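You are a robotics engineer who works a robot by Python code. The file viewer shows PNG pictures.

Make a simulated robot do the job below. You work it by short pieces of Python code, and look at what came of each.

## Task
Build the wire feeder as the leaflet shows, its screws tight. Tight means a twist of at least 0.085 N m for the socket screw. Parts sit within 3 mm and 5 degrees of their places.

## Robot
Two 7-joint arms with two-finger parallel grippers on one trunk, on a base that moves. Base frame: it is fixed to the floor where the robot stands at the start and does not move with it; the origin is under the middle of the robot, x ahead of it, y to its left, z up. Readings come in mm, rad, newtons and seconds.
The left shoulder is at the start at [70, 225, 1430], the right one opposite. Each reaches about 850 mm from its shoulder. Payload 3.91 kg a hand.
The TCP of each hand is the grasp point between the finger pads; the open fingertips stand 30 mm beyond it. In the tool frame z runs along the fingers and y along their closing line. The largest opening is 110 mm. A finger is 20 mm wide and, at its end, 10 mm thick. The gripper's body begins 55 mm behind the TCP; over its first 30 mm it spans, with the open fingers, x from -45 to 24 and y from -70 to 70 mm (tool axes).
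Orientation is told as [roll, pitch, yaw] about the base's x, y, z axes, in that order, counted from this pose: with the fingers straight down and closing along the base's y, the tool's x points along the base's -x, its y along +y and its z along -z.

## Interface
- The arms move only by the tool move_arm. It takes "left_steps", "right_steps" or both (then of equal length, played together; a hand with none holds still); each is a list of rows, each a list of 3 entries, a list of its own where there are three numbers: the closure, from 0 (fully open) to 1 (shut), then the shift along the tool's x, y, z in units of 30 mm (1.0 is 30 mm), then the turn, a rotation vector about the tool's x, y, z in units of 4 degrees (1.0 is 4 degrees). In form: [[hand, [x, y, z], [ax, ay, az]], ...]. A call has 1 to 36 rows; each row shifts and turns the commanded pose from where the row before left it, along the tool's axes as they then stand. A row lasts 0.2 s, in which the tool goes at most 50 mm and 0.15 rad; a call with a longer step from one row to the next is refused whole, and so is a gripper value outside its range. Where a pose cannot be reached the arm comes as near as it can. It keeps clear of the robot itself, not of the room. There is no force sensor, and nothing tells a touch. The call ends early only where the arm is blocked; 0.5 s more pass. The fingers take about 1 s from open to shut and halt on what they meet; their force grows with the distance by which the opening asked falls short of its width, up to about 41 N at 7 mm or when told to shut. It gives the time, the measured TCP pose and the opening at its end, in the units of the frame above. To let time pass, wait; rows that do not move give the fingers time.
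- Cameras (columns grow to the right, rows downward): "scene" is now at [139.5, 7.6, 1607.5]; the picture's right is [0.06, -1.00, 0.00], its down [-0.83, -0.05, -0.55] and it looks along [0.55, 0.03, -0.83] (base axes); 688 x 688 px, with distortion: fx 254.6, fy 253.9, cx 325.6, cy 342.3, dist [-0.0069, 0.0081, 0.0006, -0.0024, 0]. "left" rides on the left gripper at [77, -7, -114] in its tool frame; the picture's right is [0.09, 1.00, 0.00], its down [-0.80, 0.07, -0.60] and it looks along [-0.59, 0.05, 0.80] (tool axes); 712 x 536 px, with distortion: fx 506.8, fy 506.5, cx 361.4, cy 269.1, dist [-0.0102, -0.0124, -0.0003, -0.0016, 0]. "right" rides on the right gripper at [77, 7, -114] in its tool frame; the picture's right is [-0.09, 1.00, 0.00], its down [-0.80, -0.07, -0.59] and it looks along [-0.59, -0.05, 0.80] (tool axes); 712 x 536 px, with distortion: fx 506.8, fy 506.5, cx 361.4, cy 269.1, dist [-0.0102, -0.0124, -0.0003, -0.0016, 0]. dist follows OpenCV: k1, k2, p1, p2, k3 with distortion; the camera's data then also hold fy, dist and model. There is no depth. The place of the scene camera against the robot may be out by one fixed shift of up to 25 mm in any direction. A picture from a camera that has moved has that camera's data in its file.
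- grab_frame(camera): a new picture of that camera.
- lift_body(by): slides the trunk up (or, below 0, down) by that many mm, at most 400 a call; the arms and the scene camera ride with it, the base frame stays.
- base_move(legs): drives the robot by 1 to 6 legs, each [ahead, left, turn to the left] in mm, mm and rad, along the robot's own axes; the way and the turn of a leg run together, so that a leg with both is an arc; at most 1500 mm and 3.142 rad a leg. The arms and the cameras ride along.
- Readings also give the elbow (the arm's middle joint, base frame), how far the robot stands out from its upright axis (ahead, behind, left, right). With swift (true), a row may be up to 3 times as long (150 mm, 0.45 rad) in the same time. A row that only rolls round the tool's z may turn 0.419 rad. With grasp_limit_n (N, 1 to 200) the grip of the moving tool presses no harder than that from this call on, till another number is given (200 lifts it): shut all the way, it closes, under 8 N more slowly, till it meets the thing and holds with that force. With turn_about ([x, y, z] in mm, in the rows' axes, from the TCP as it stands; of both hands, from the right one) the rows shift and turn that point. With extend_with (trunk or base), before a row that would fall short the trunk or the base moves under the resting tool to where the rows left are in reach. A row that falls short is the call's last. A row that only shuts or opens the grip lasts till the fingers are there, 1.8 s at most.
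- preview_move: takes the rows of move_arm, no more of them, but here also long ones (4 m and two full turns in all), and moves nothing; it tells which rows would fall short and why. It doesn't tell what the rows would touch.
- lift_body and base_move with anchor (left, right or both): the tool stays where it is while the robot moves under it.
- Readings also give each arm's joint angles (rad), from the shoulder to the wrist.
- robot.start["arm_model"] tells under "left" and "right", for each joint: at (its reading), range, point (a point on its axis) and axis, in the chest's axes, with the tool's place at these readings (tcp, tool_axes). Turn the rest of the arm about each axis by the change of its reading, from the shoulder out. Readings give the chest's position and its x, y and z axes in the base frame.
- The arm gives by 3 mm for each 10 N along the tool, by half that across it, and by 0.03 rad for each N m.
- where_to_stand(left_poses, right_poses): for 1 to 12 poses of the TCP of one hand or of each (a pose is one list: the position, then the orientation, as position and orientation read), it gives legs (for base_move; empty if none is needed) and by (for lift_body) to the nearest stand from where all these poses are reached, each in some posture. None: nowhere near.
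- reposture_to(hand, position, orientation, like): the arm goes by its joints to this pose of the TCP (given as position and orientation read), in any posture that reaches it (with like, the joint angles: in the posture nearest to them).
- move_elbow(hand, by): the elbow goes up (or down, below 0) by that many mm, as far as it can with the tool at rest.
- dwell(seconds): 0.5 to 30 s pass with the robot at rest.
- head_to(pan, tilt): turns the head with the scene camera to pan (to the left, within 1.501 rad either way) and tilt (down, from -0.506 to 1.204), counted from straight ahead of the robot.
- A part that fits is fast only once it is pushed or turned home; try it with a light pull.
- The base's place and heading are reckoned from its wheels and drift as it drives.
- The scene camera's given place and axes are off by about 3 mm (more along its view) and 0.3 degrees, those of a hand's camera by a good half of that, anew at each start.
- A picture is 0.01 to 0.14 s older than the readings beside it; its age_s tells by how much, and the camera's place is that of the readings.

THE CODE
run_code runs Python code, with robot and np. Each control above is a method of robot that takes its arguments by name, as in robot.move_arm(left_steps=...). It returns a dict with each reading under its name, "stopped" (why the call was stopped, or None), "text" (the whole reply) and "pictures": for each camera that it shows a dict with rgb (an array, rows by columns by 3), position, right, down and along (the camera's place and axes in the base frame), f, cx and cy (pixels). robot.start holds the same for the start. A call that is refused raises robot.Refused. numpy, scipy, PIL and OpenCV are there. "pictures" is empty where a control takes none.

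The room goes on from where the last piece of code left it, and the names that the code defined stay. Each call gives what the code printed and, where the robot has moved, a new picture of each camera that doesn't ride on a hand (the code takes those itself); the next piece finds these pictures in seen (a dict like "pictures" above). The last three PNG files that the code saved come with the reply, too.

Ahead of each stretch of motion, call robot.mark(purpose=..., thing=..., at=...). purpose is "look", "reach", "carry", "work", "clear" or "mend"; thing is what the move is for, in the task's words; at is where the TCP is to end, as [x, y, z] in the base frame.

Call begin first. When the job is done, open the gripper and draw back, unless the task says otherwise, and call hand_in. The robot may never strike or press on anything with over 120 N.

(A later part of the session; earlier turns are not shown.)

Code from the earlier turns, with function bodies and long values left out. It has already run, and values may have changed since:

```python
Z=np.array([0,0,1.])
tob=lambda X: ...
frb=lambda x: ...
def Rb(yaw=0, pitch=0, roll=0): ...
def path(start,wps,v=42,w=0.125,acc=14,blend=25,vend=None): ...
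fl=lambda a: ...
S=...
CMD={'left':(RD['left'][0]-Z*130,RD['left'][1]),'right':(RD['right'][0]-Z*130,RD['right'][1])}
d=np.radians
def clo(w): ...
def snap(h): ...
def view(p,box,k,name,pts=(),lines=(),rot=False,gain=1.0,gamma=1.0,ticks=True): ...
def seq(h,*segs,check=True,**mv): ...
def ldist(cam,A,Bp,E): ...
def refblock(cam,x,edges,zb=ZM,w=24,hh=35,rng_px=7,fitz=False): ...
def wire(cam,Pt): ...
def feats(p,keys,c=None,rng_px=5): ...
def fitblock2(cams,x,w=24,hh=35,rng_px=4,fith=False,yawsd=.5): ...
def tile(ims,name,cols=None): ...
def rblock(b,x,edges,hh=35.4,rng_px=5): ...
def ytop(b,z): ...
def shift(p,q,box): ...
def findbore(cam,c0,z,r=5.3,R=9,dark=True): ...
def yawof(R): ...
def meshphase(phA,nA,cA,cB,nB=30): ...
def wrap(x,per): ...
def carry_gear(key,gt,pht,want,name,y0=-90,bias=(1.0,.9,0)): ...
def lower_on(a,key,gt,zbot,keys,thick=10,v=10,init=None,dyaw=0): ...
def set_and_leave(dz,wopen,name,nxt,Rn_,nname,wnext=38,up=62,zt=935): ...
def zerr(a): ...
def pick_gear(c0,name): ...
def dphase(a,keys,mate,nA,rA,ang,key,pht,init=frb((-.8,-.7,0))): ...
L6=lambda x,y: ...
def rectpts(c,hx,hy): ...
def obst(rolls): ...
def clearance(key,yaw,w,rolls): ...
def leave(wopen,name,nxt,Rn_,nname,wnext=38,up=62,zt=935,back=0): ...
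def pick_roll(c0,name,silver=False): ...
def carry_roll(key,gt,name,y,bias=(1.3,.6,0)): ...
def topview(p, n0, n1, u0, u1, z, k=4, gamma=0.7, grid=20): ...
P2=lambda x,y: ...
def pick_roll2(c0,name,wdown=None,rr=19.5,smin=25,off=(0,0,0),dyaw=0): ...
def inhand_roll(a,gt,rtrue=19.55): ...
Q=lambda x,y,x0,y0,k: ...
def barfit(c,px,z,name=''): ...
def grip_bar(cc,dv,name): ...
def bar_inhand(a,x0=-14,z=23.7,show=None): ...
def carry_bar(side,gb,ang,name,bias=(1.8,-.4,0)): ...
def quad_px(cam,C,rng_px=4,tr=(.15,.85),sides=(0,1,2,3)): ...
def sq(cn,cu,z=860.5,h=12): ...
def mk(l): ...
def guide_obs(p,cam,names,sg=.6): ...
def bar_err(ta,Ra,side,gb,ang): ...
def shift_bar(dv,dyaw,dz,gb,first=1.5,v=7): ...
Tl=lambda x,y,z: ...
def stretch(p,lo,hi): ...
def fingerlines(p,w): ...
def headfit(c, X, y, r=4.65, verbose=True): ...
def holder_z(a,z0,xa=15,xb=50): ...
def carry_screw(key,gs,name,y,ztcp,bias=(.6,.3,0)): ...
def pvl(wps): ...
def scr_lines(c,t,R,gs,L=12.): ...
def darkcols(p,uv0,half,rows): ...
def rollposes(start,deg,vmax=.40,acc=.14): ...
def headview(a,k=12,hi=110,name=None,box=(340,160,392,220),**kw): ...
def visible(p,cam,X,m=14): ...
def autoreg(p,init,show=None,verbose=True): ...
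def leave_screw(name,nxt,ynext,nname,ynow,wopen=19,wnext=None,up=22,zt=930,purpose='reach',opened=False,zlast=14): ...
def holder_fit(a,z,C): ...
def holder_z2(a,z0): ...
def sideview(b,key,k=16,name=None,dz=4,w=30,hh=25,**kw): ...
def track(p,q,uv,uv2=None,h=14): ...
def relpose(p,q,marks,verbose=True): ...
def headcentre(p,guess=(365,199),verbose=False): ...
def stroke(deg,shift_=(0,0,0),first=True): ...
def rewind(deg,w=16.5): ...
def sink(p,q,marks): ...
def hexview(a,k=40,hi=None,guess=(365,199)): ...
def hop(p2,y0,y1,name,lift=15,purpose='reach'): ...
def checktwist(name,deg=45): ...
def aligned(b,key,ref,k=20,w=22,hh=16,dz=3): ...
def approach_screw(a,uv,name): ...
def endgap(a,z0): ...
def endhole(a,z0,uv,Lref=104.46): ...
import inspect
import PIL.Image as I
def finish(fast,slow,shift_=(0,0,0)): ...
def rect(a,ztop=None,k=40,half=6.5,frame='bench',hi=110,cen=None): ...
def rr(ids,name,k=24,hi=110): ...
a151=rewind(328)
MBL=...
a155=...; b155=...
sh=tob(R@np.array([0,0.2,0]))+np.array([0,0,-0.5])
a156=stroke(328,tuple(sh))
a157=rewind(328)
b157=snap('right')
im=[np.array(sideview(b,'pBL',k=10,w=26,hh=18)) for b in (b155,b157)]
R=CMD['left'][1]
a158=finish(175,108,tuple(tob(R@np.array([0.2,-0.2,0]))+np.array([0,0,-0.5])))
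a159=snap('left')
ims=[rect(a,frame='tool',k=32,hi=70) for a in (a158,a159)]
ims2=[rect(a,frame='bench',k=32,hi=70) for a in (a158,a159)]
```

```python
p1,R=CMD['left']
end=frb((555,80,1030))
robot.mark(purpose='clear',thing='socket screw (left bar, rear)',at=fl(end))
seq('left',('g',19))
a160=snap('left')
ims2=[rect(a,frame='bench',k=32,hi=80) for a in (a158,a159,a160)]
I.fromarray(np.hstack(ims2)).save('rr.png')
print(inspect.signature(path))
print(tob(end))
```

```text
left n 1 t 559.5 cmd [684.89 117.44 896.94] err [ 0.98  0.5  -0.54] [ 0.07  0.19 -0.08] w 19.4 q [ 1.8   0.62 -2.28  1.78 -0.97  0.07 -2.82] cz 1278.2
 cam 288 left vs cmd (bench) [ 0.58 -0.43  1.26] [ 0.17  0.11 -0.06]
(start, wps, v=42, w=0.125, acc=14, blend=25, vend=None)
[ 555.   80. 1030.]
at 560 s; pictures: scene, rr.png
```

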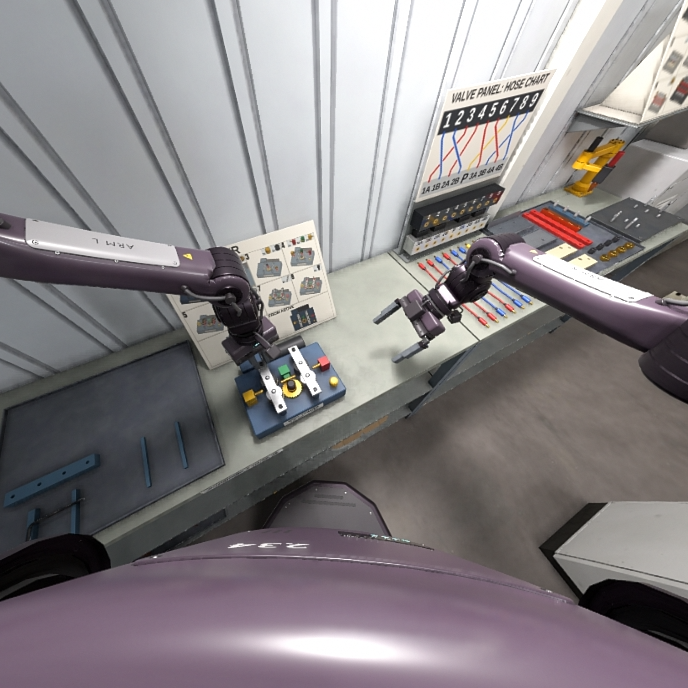

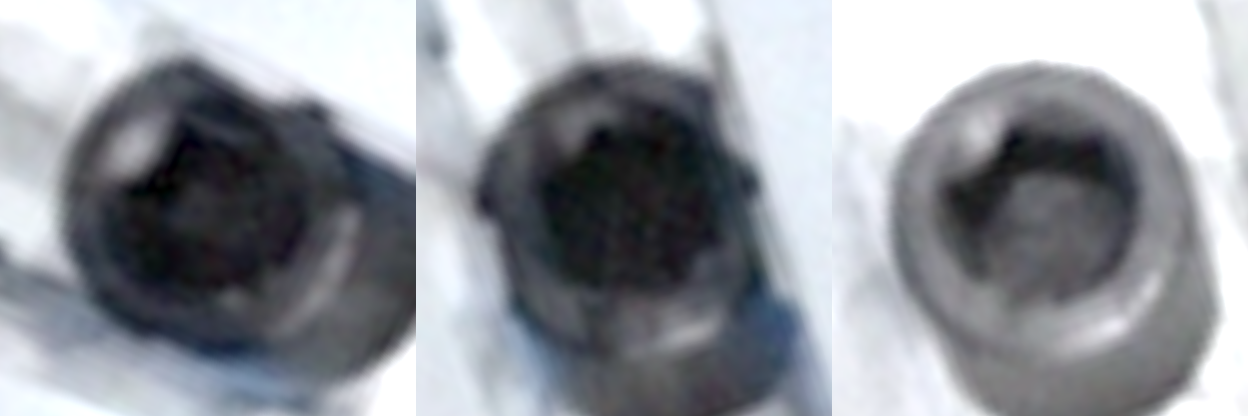

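```python
p1,R=CMD['left']
seq('left',('m',[(p1+Z*35,R),(end,Rb(d(20)))],dict(blend=25),(110,.3)),('w',1))
a161=snap('left');b161=snap('right');s161=snap('scene')
print(S['left_width'],S['right_width'])
view(a161,(0,0,712,400),2,'a161.png')
view(b161,(200,20,520,290),4,'b161.png',rot=True)
view(s161,(130,200,400,470),4,'s161.png')
```

```text
left n 9 t 561.5 cmd [ 555.   80. 1030.] err [2.04 1.81 0.6 ] [ 0.15 -0.07 -0.35] w 110.1 q [ 1.99  0.55 -1.99  2.17 -1.21  0.18 -2.24] cz 1288.8
 cam 289 left vs cmd (bench) [ 1.6   1.05 -0.3 ] [ 0.14 -0.09 -0.14]
 cam 290 right vs cmd (bench) [-0.14 -1.71 -0.6 ] [ 0.1   0.13 -0.2 ]
110.1 110.1
at 561 s; pictures: scene, a161.png, b161.png, s161.png
```

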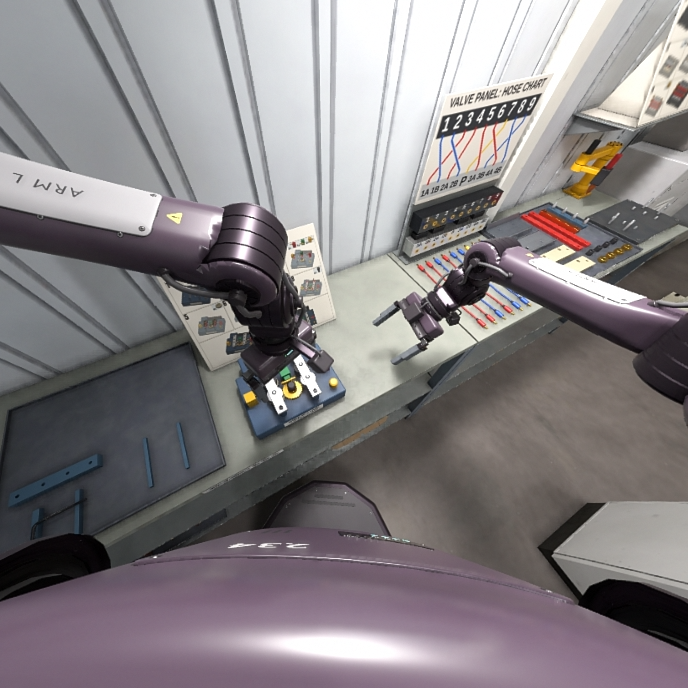

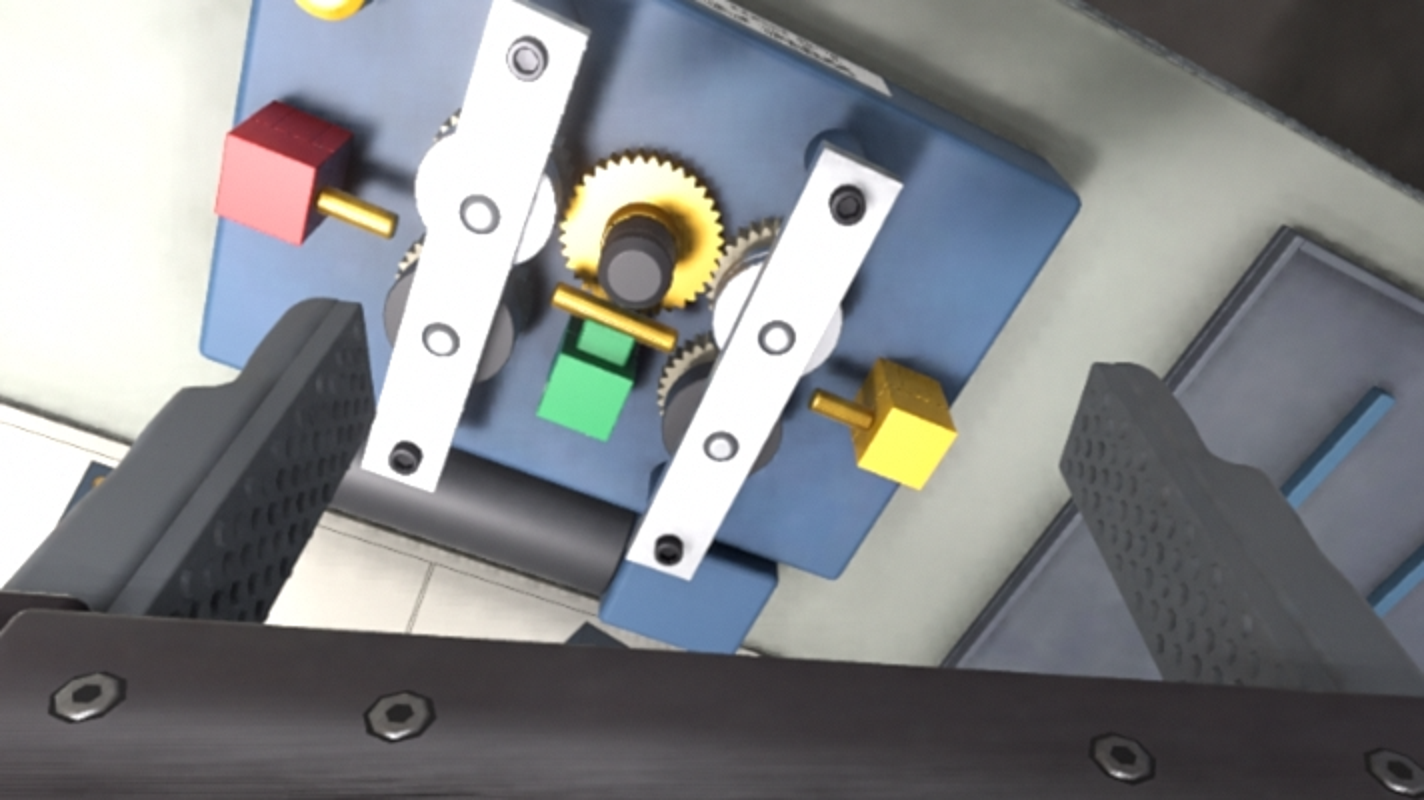

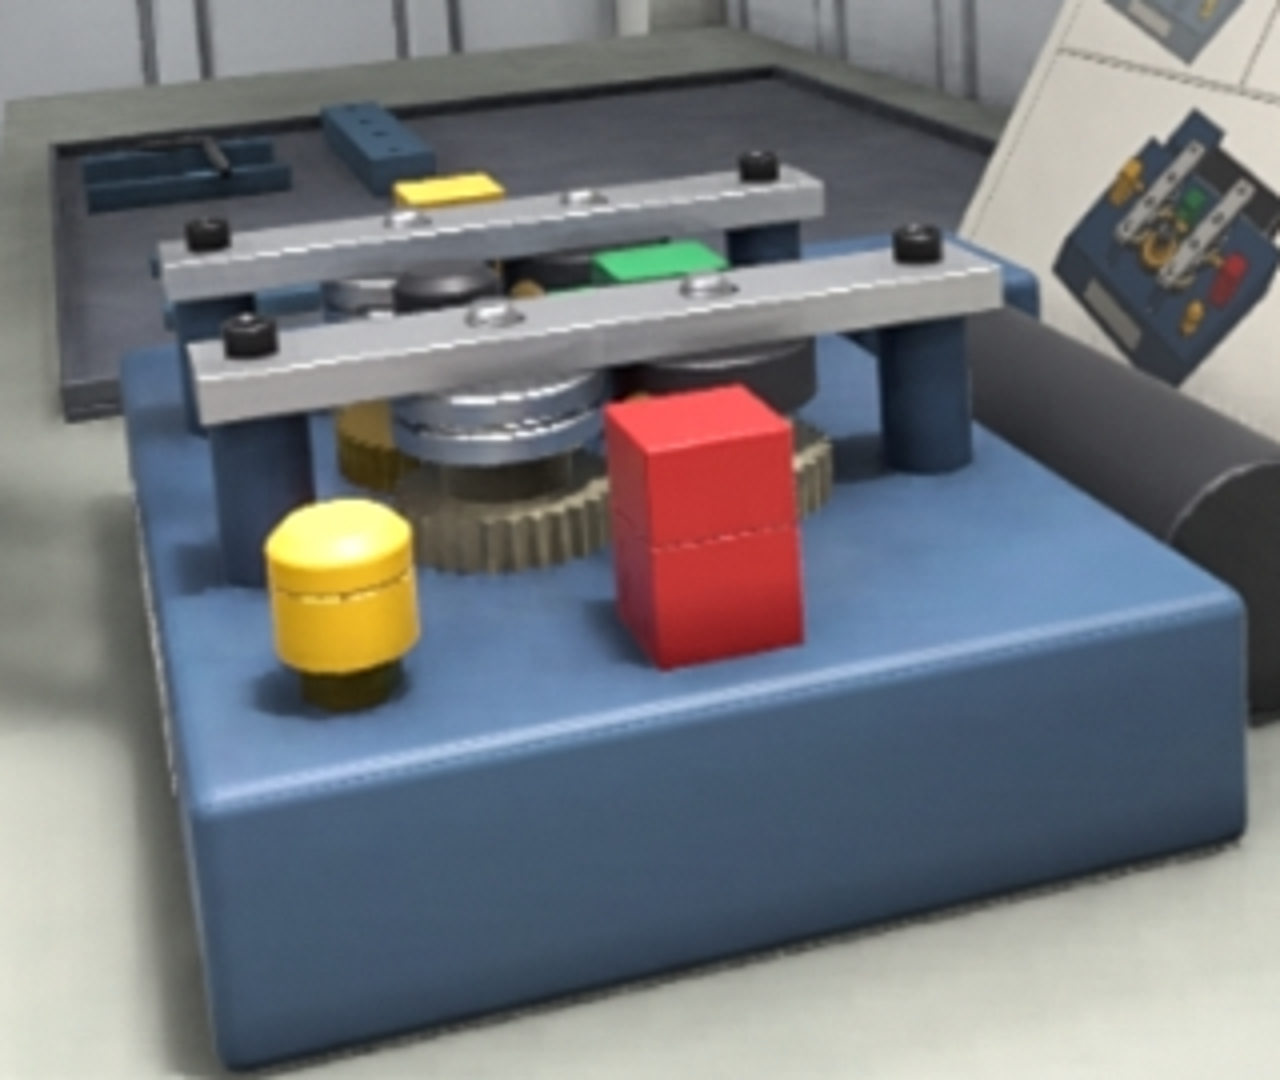

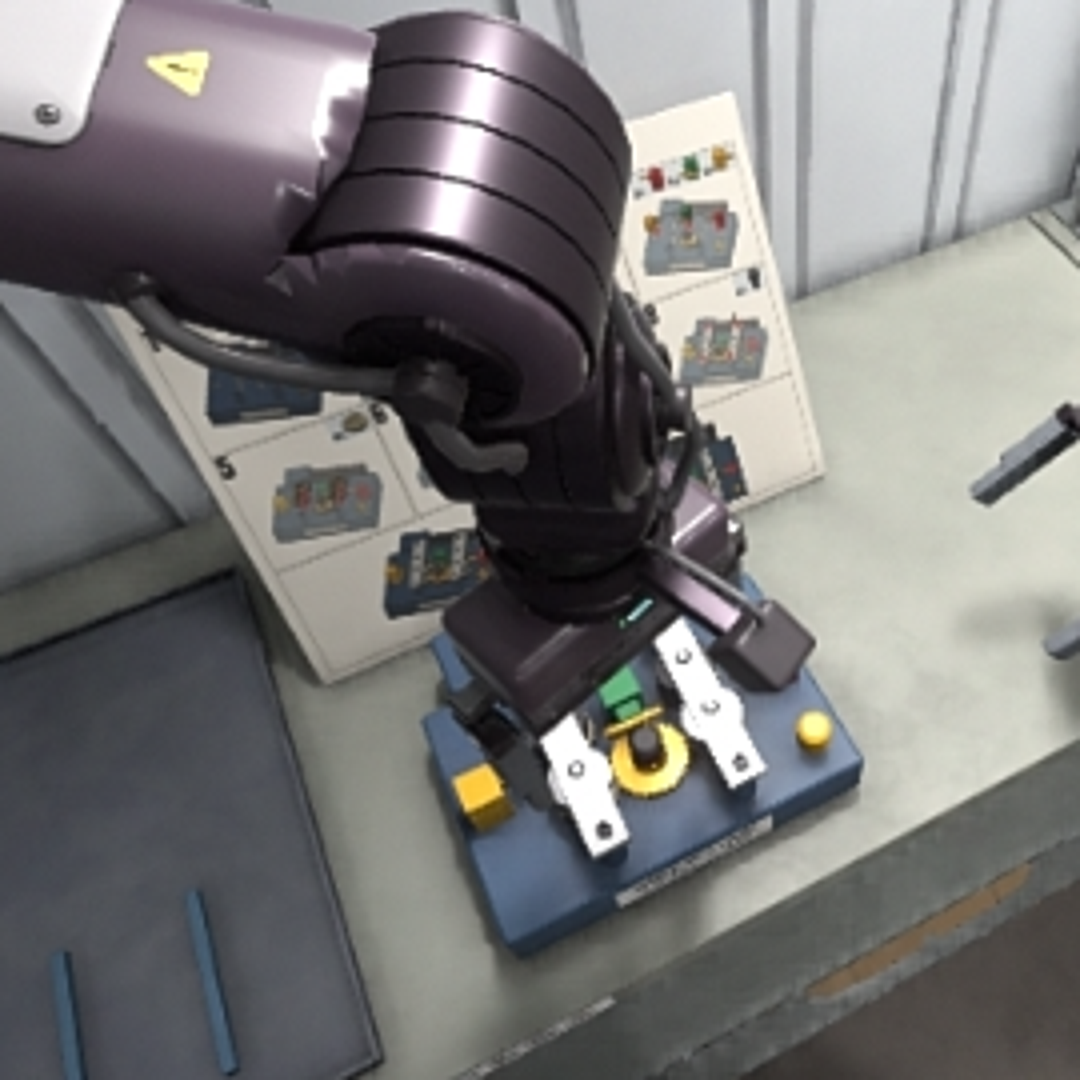

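```python
im=[np.array(sideview(b161,k,k=14,w=16,hh=12,dz=2)) if False else None for k in ()]
ims=[]
for key in ('pFL','pBL','pFR','pBR'):
    ims.append(np.array(sideview(b161,key,16,None,2,18,13)))
I.fromarray(np.vstack([np.hstack(ims[:2]),np.hstack(ims[2:])])).save('ss.png')
view(b161,(0,80,290,350),4,'leaf.png',rot=True)
view(a161,(80,0,560,330),3,'top.png',rot=True)
```

```text
at 561 s; pictures: ss.png, leaf.png, top.png
```

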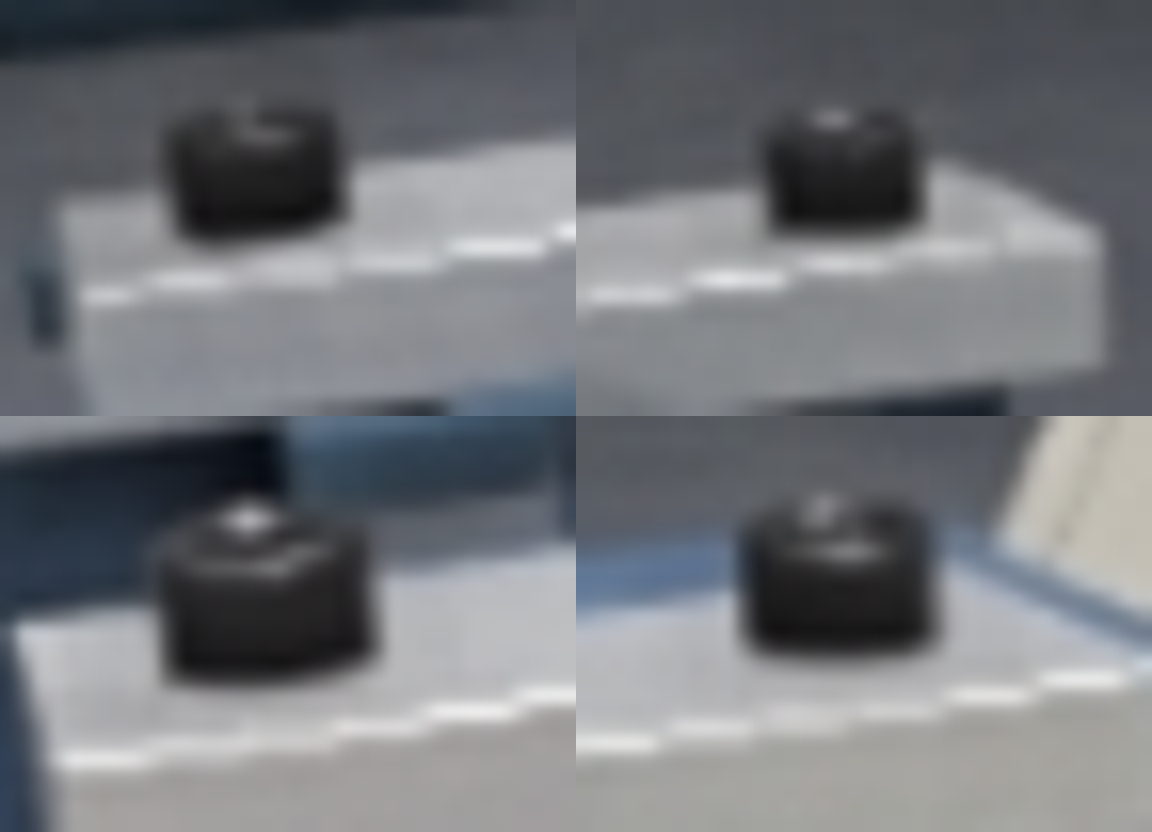

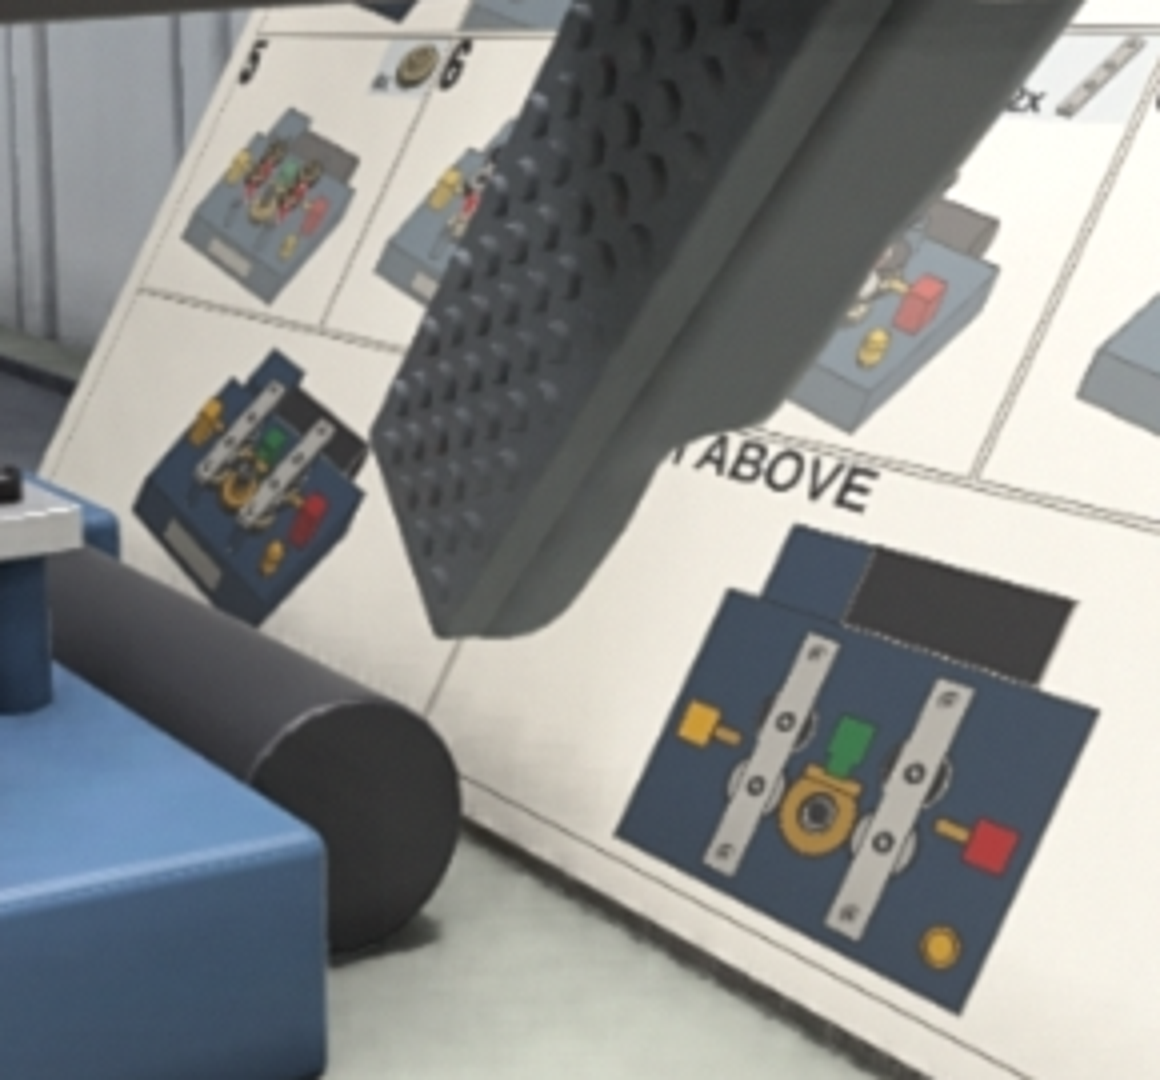

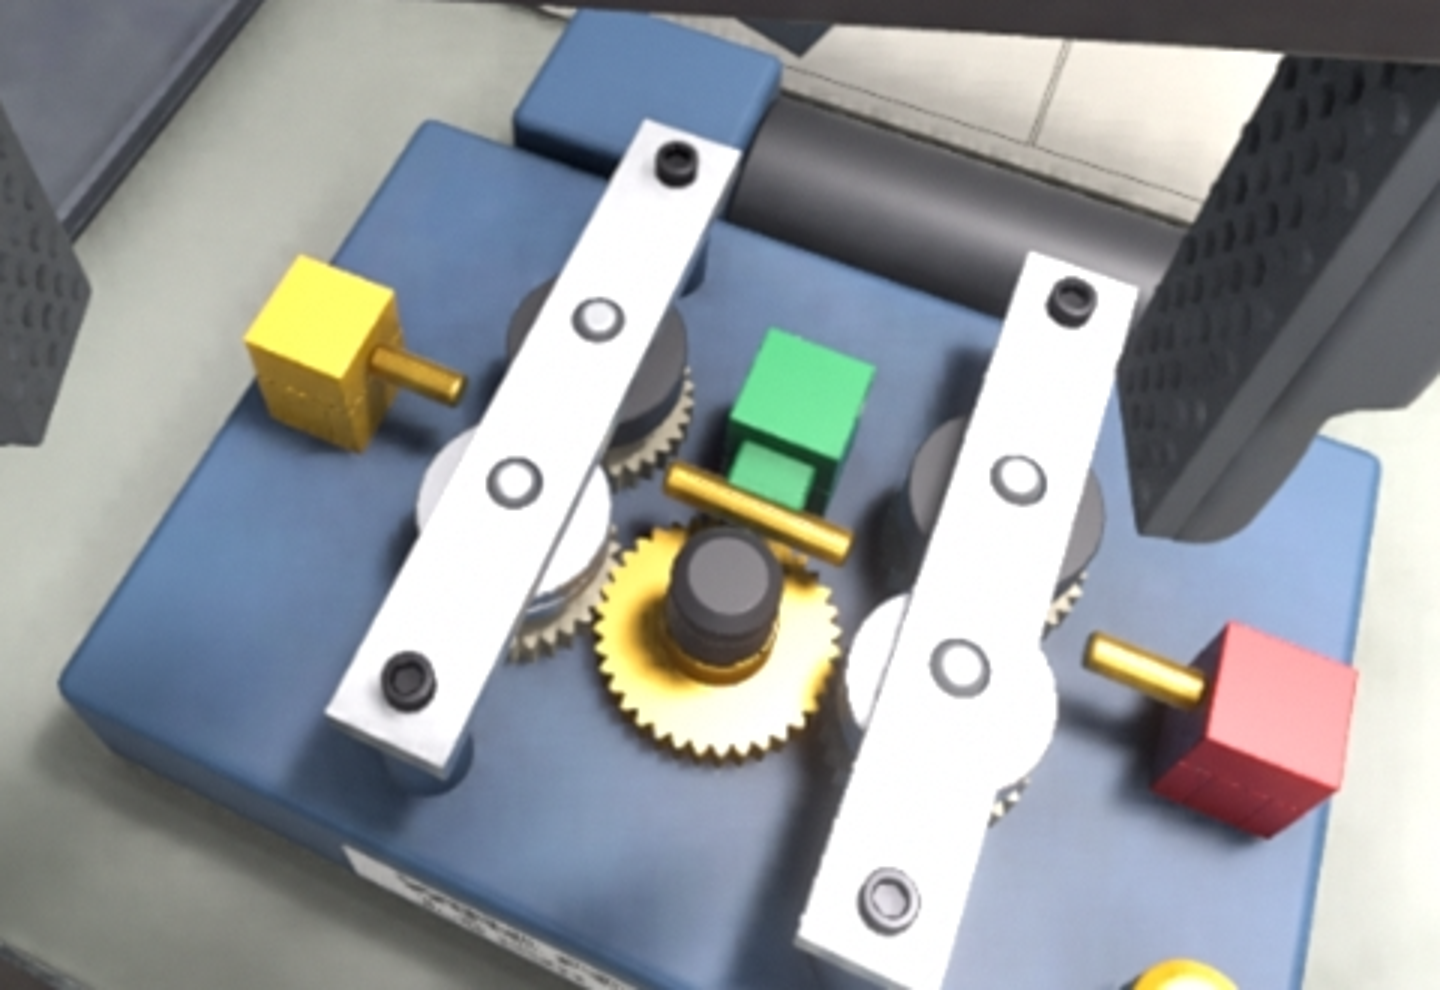

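Request:
hand_in()

```text
Handed in.
```

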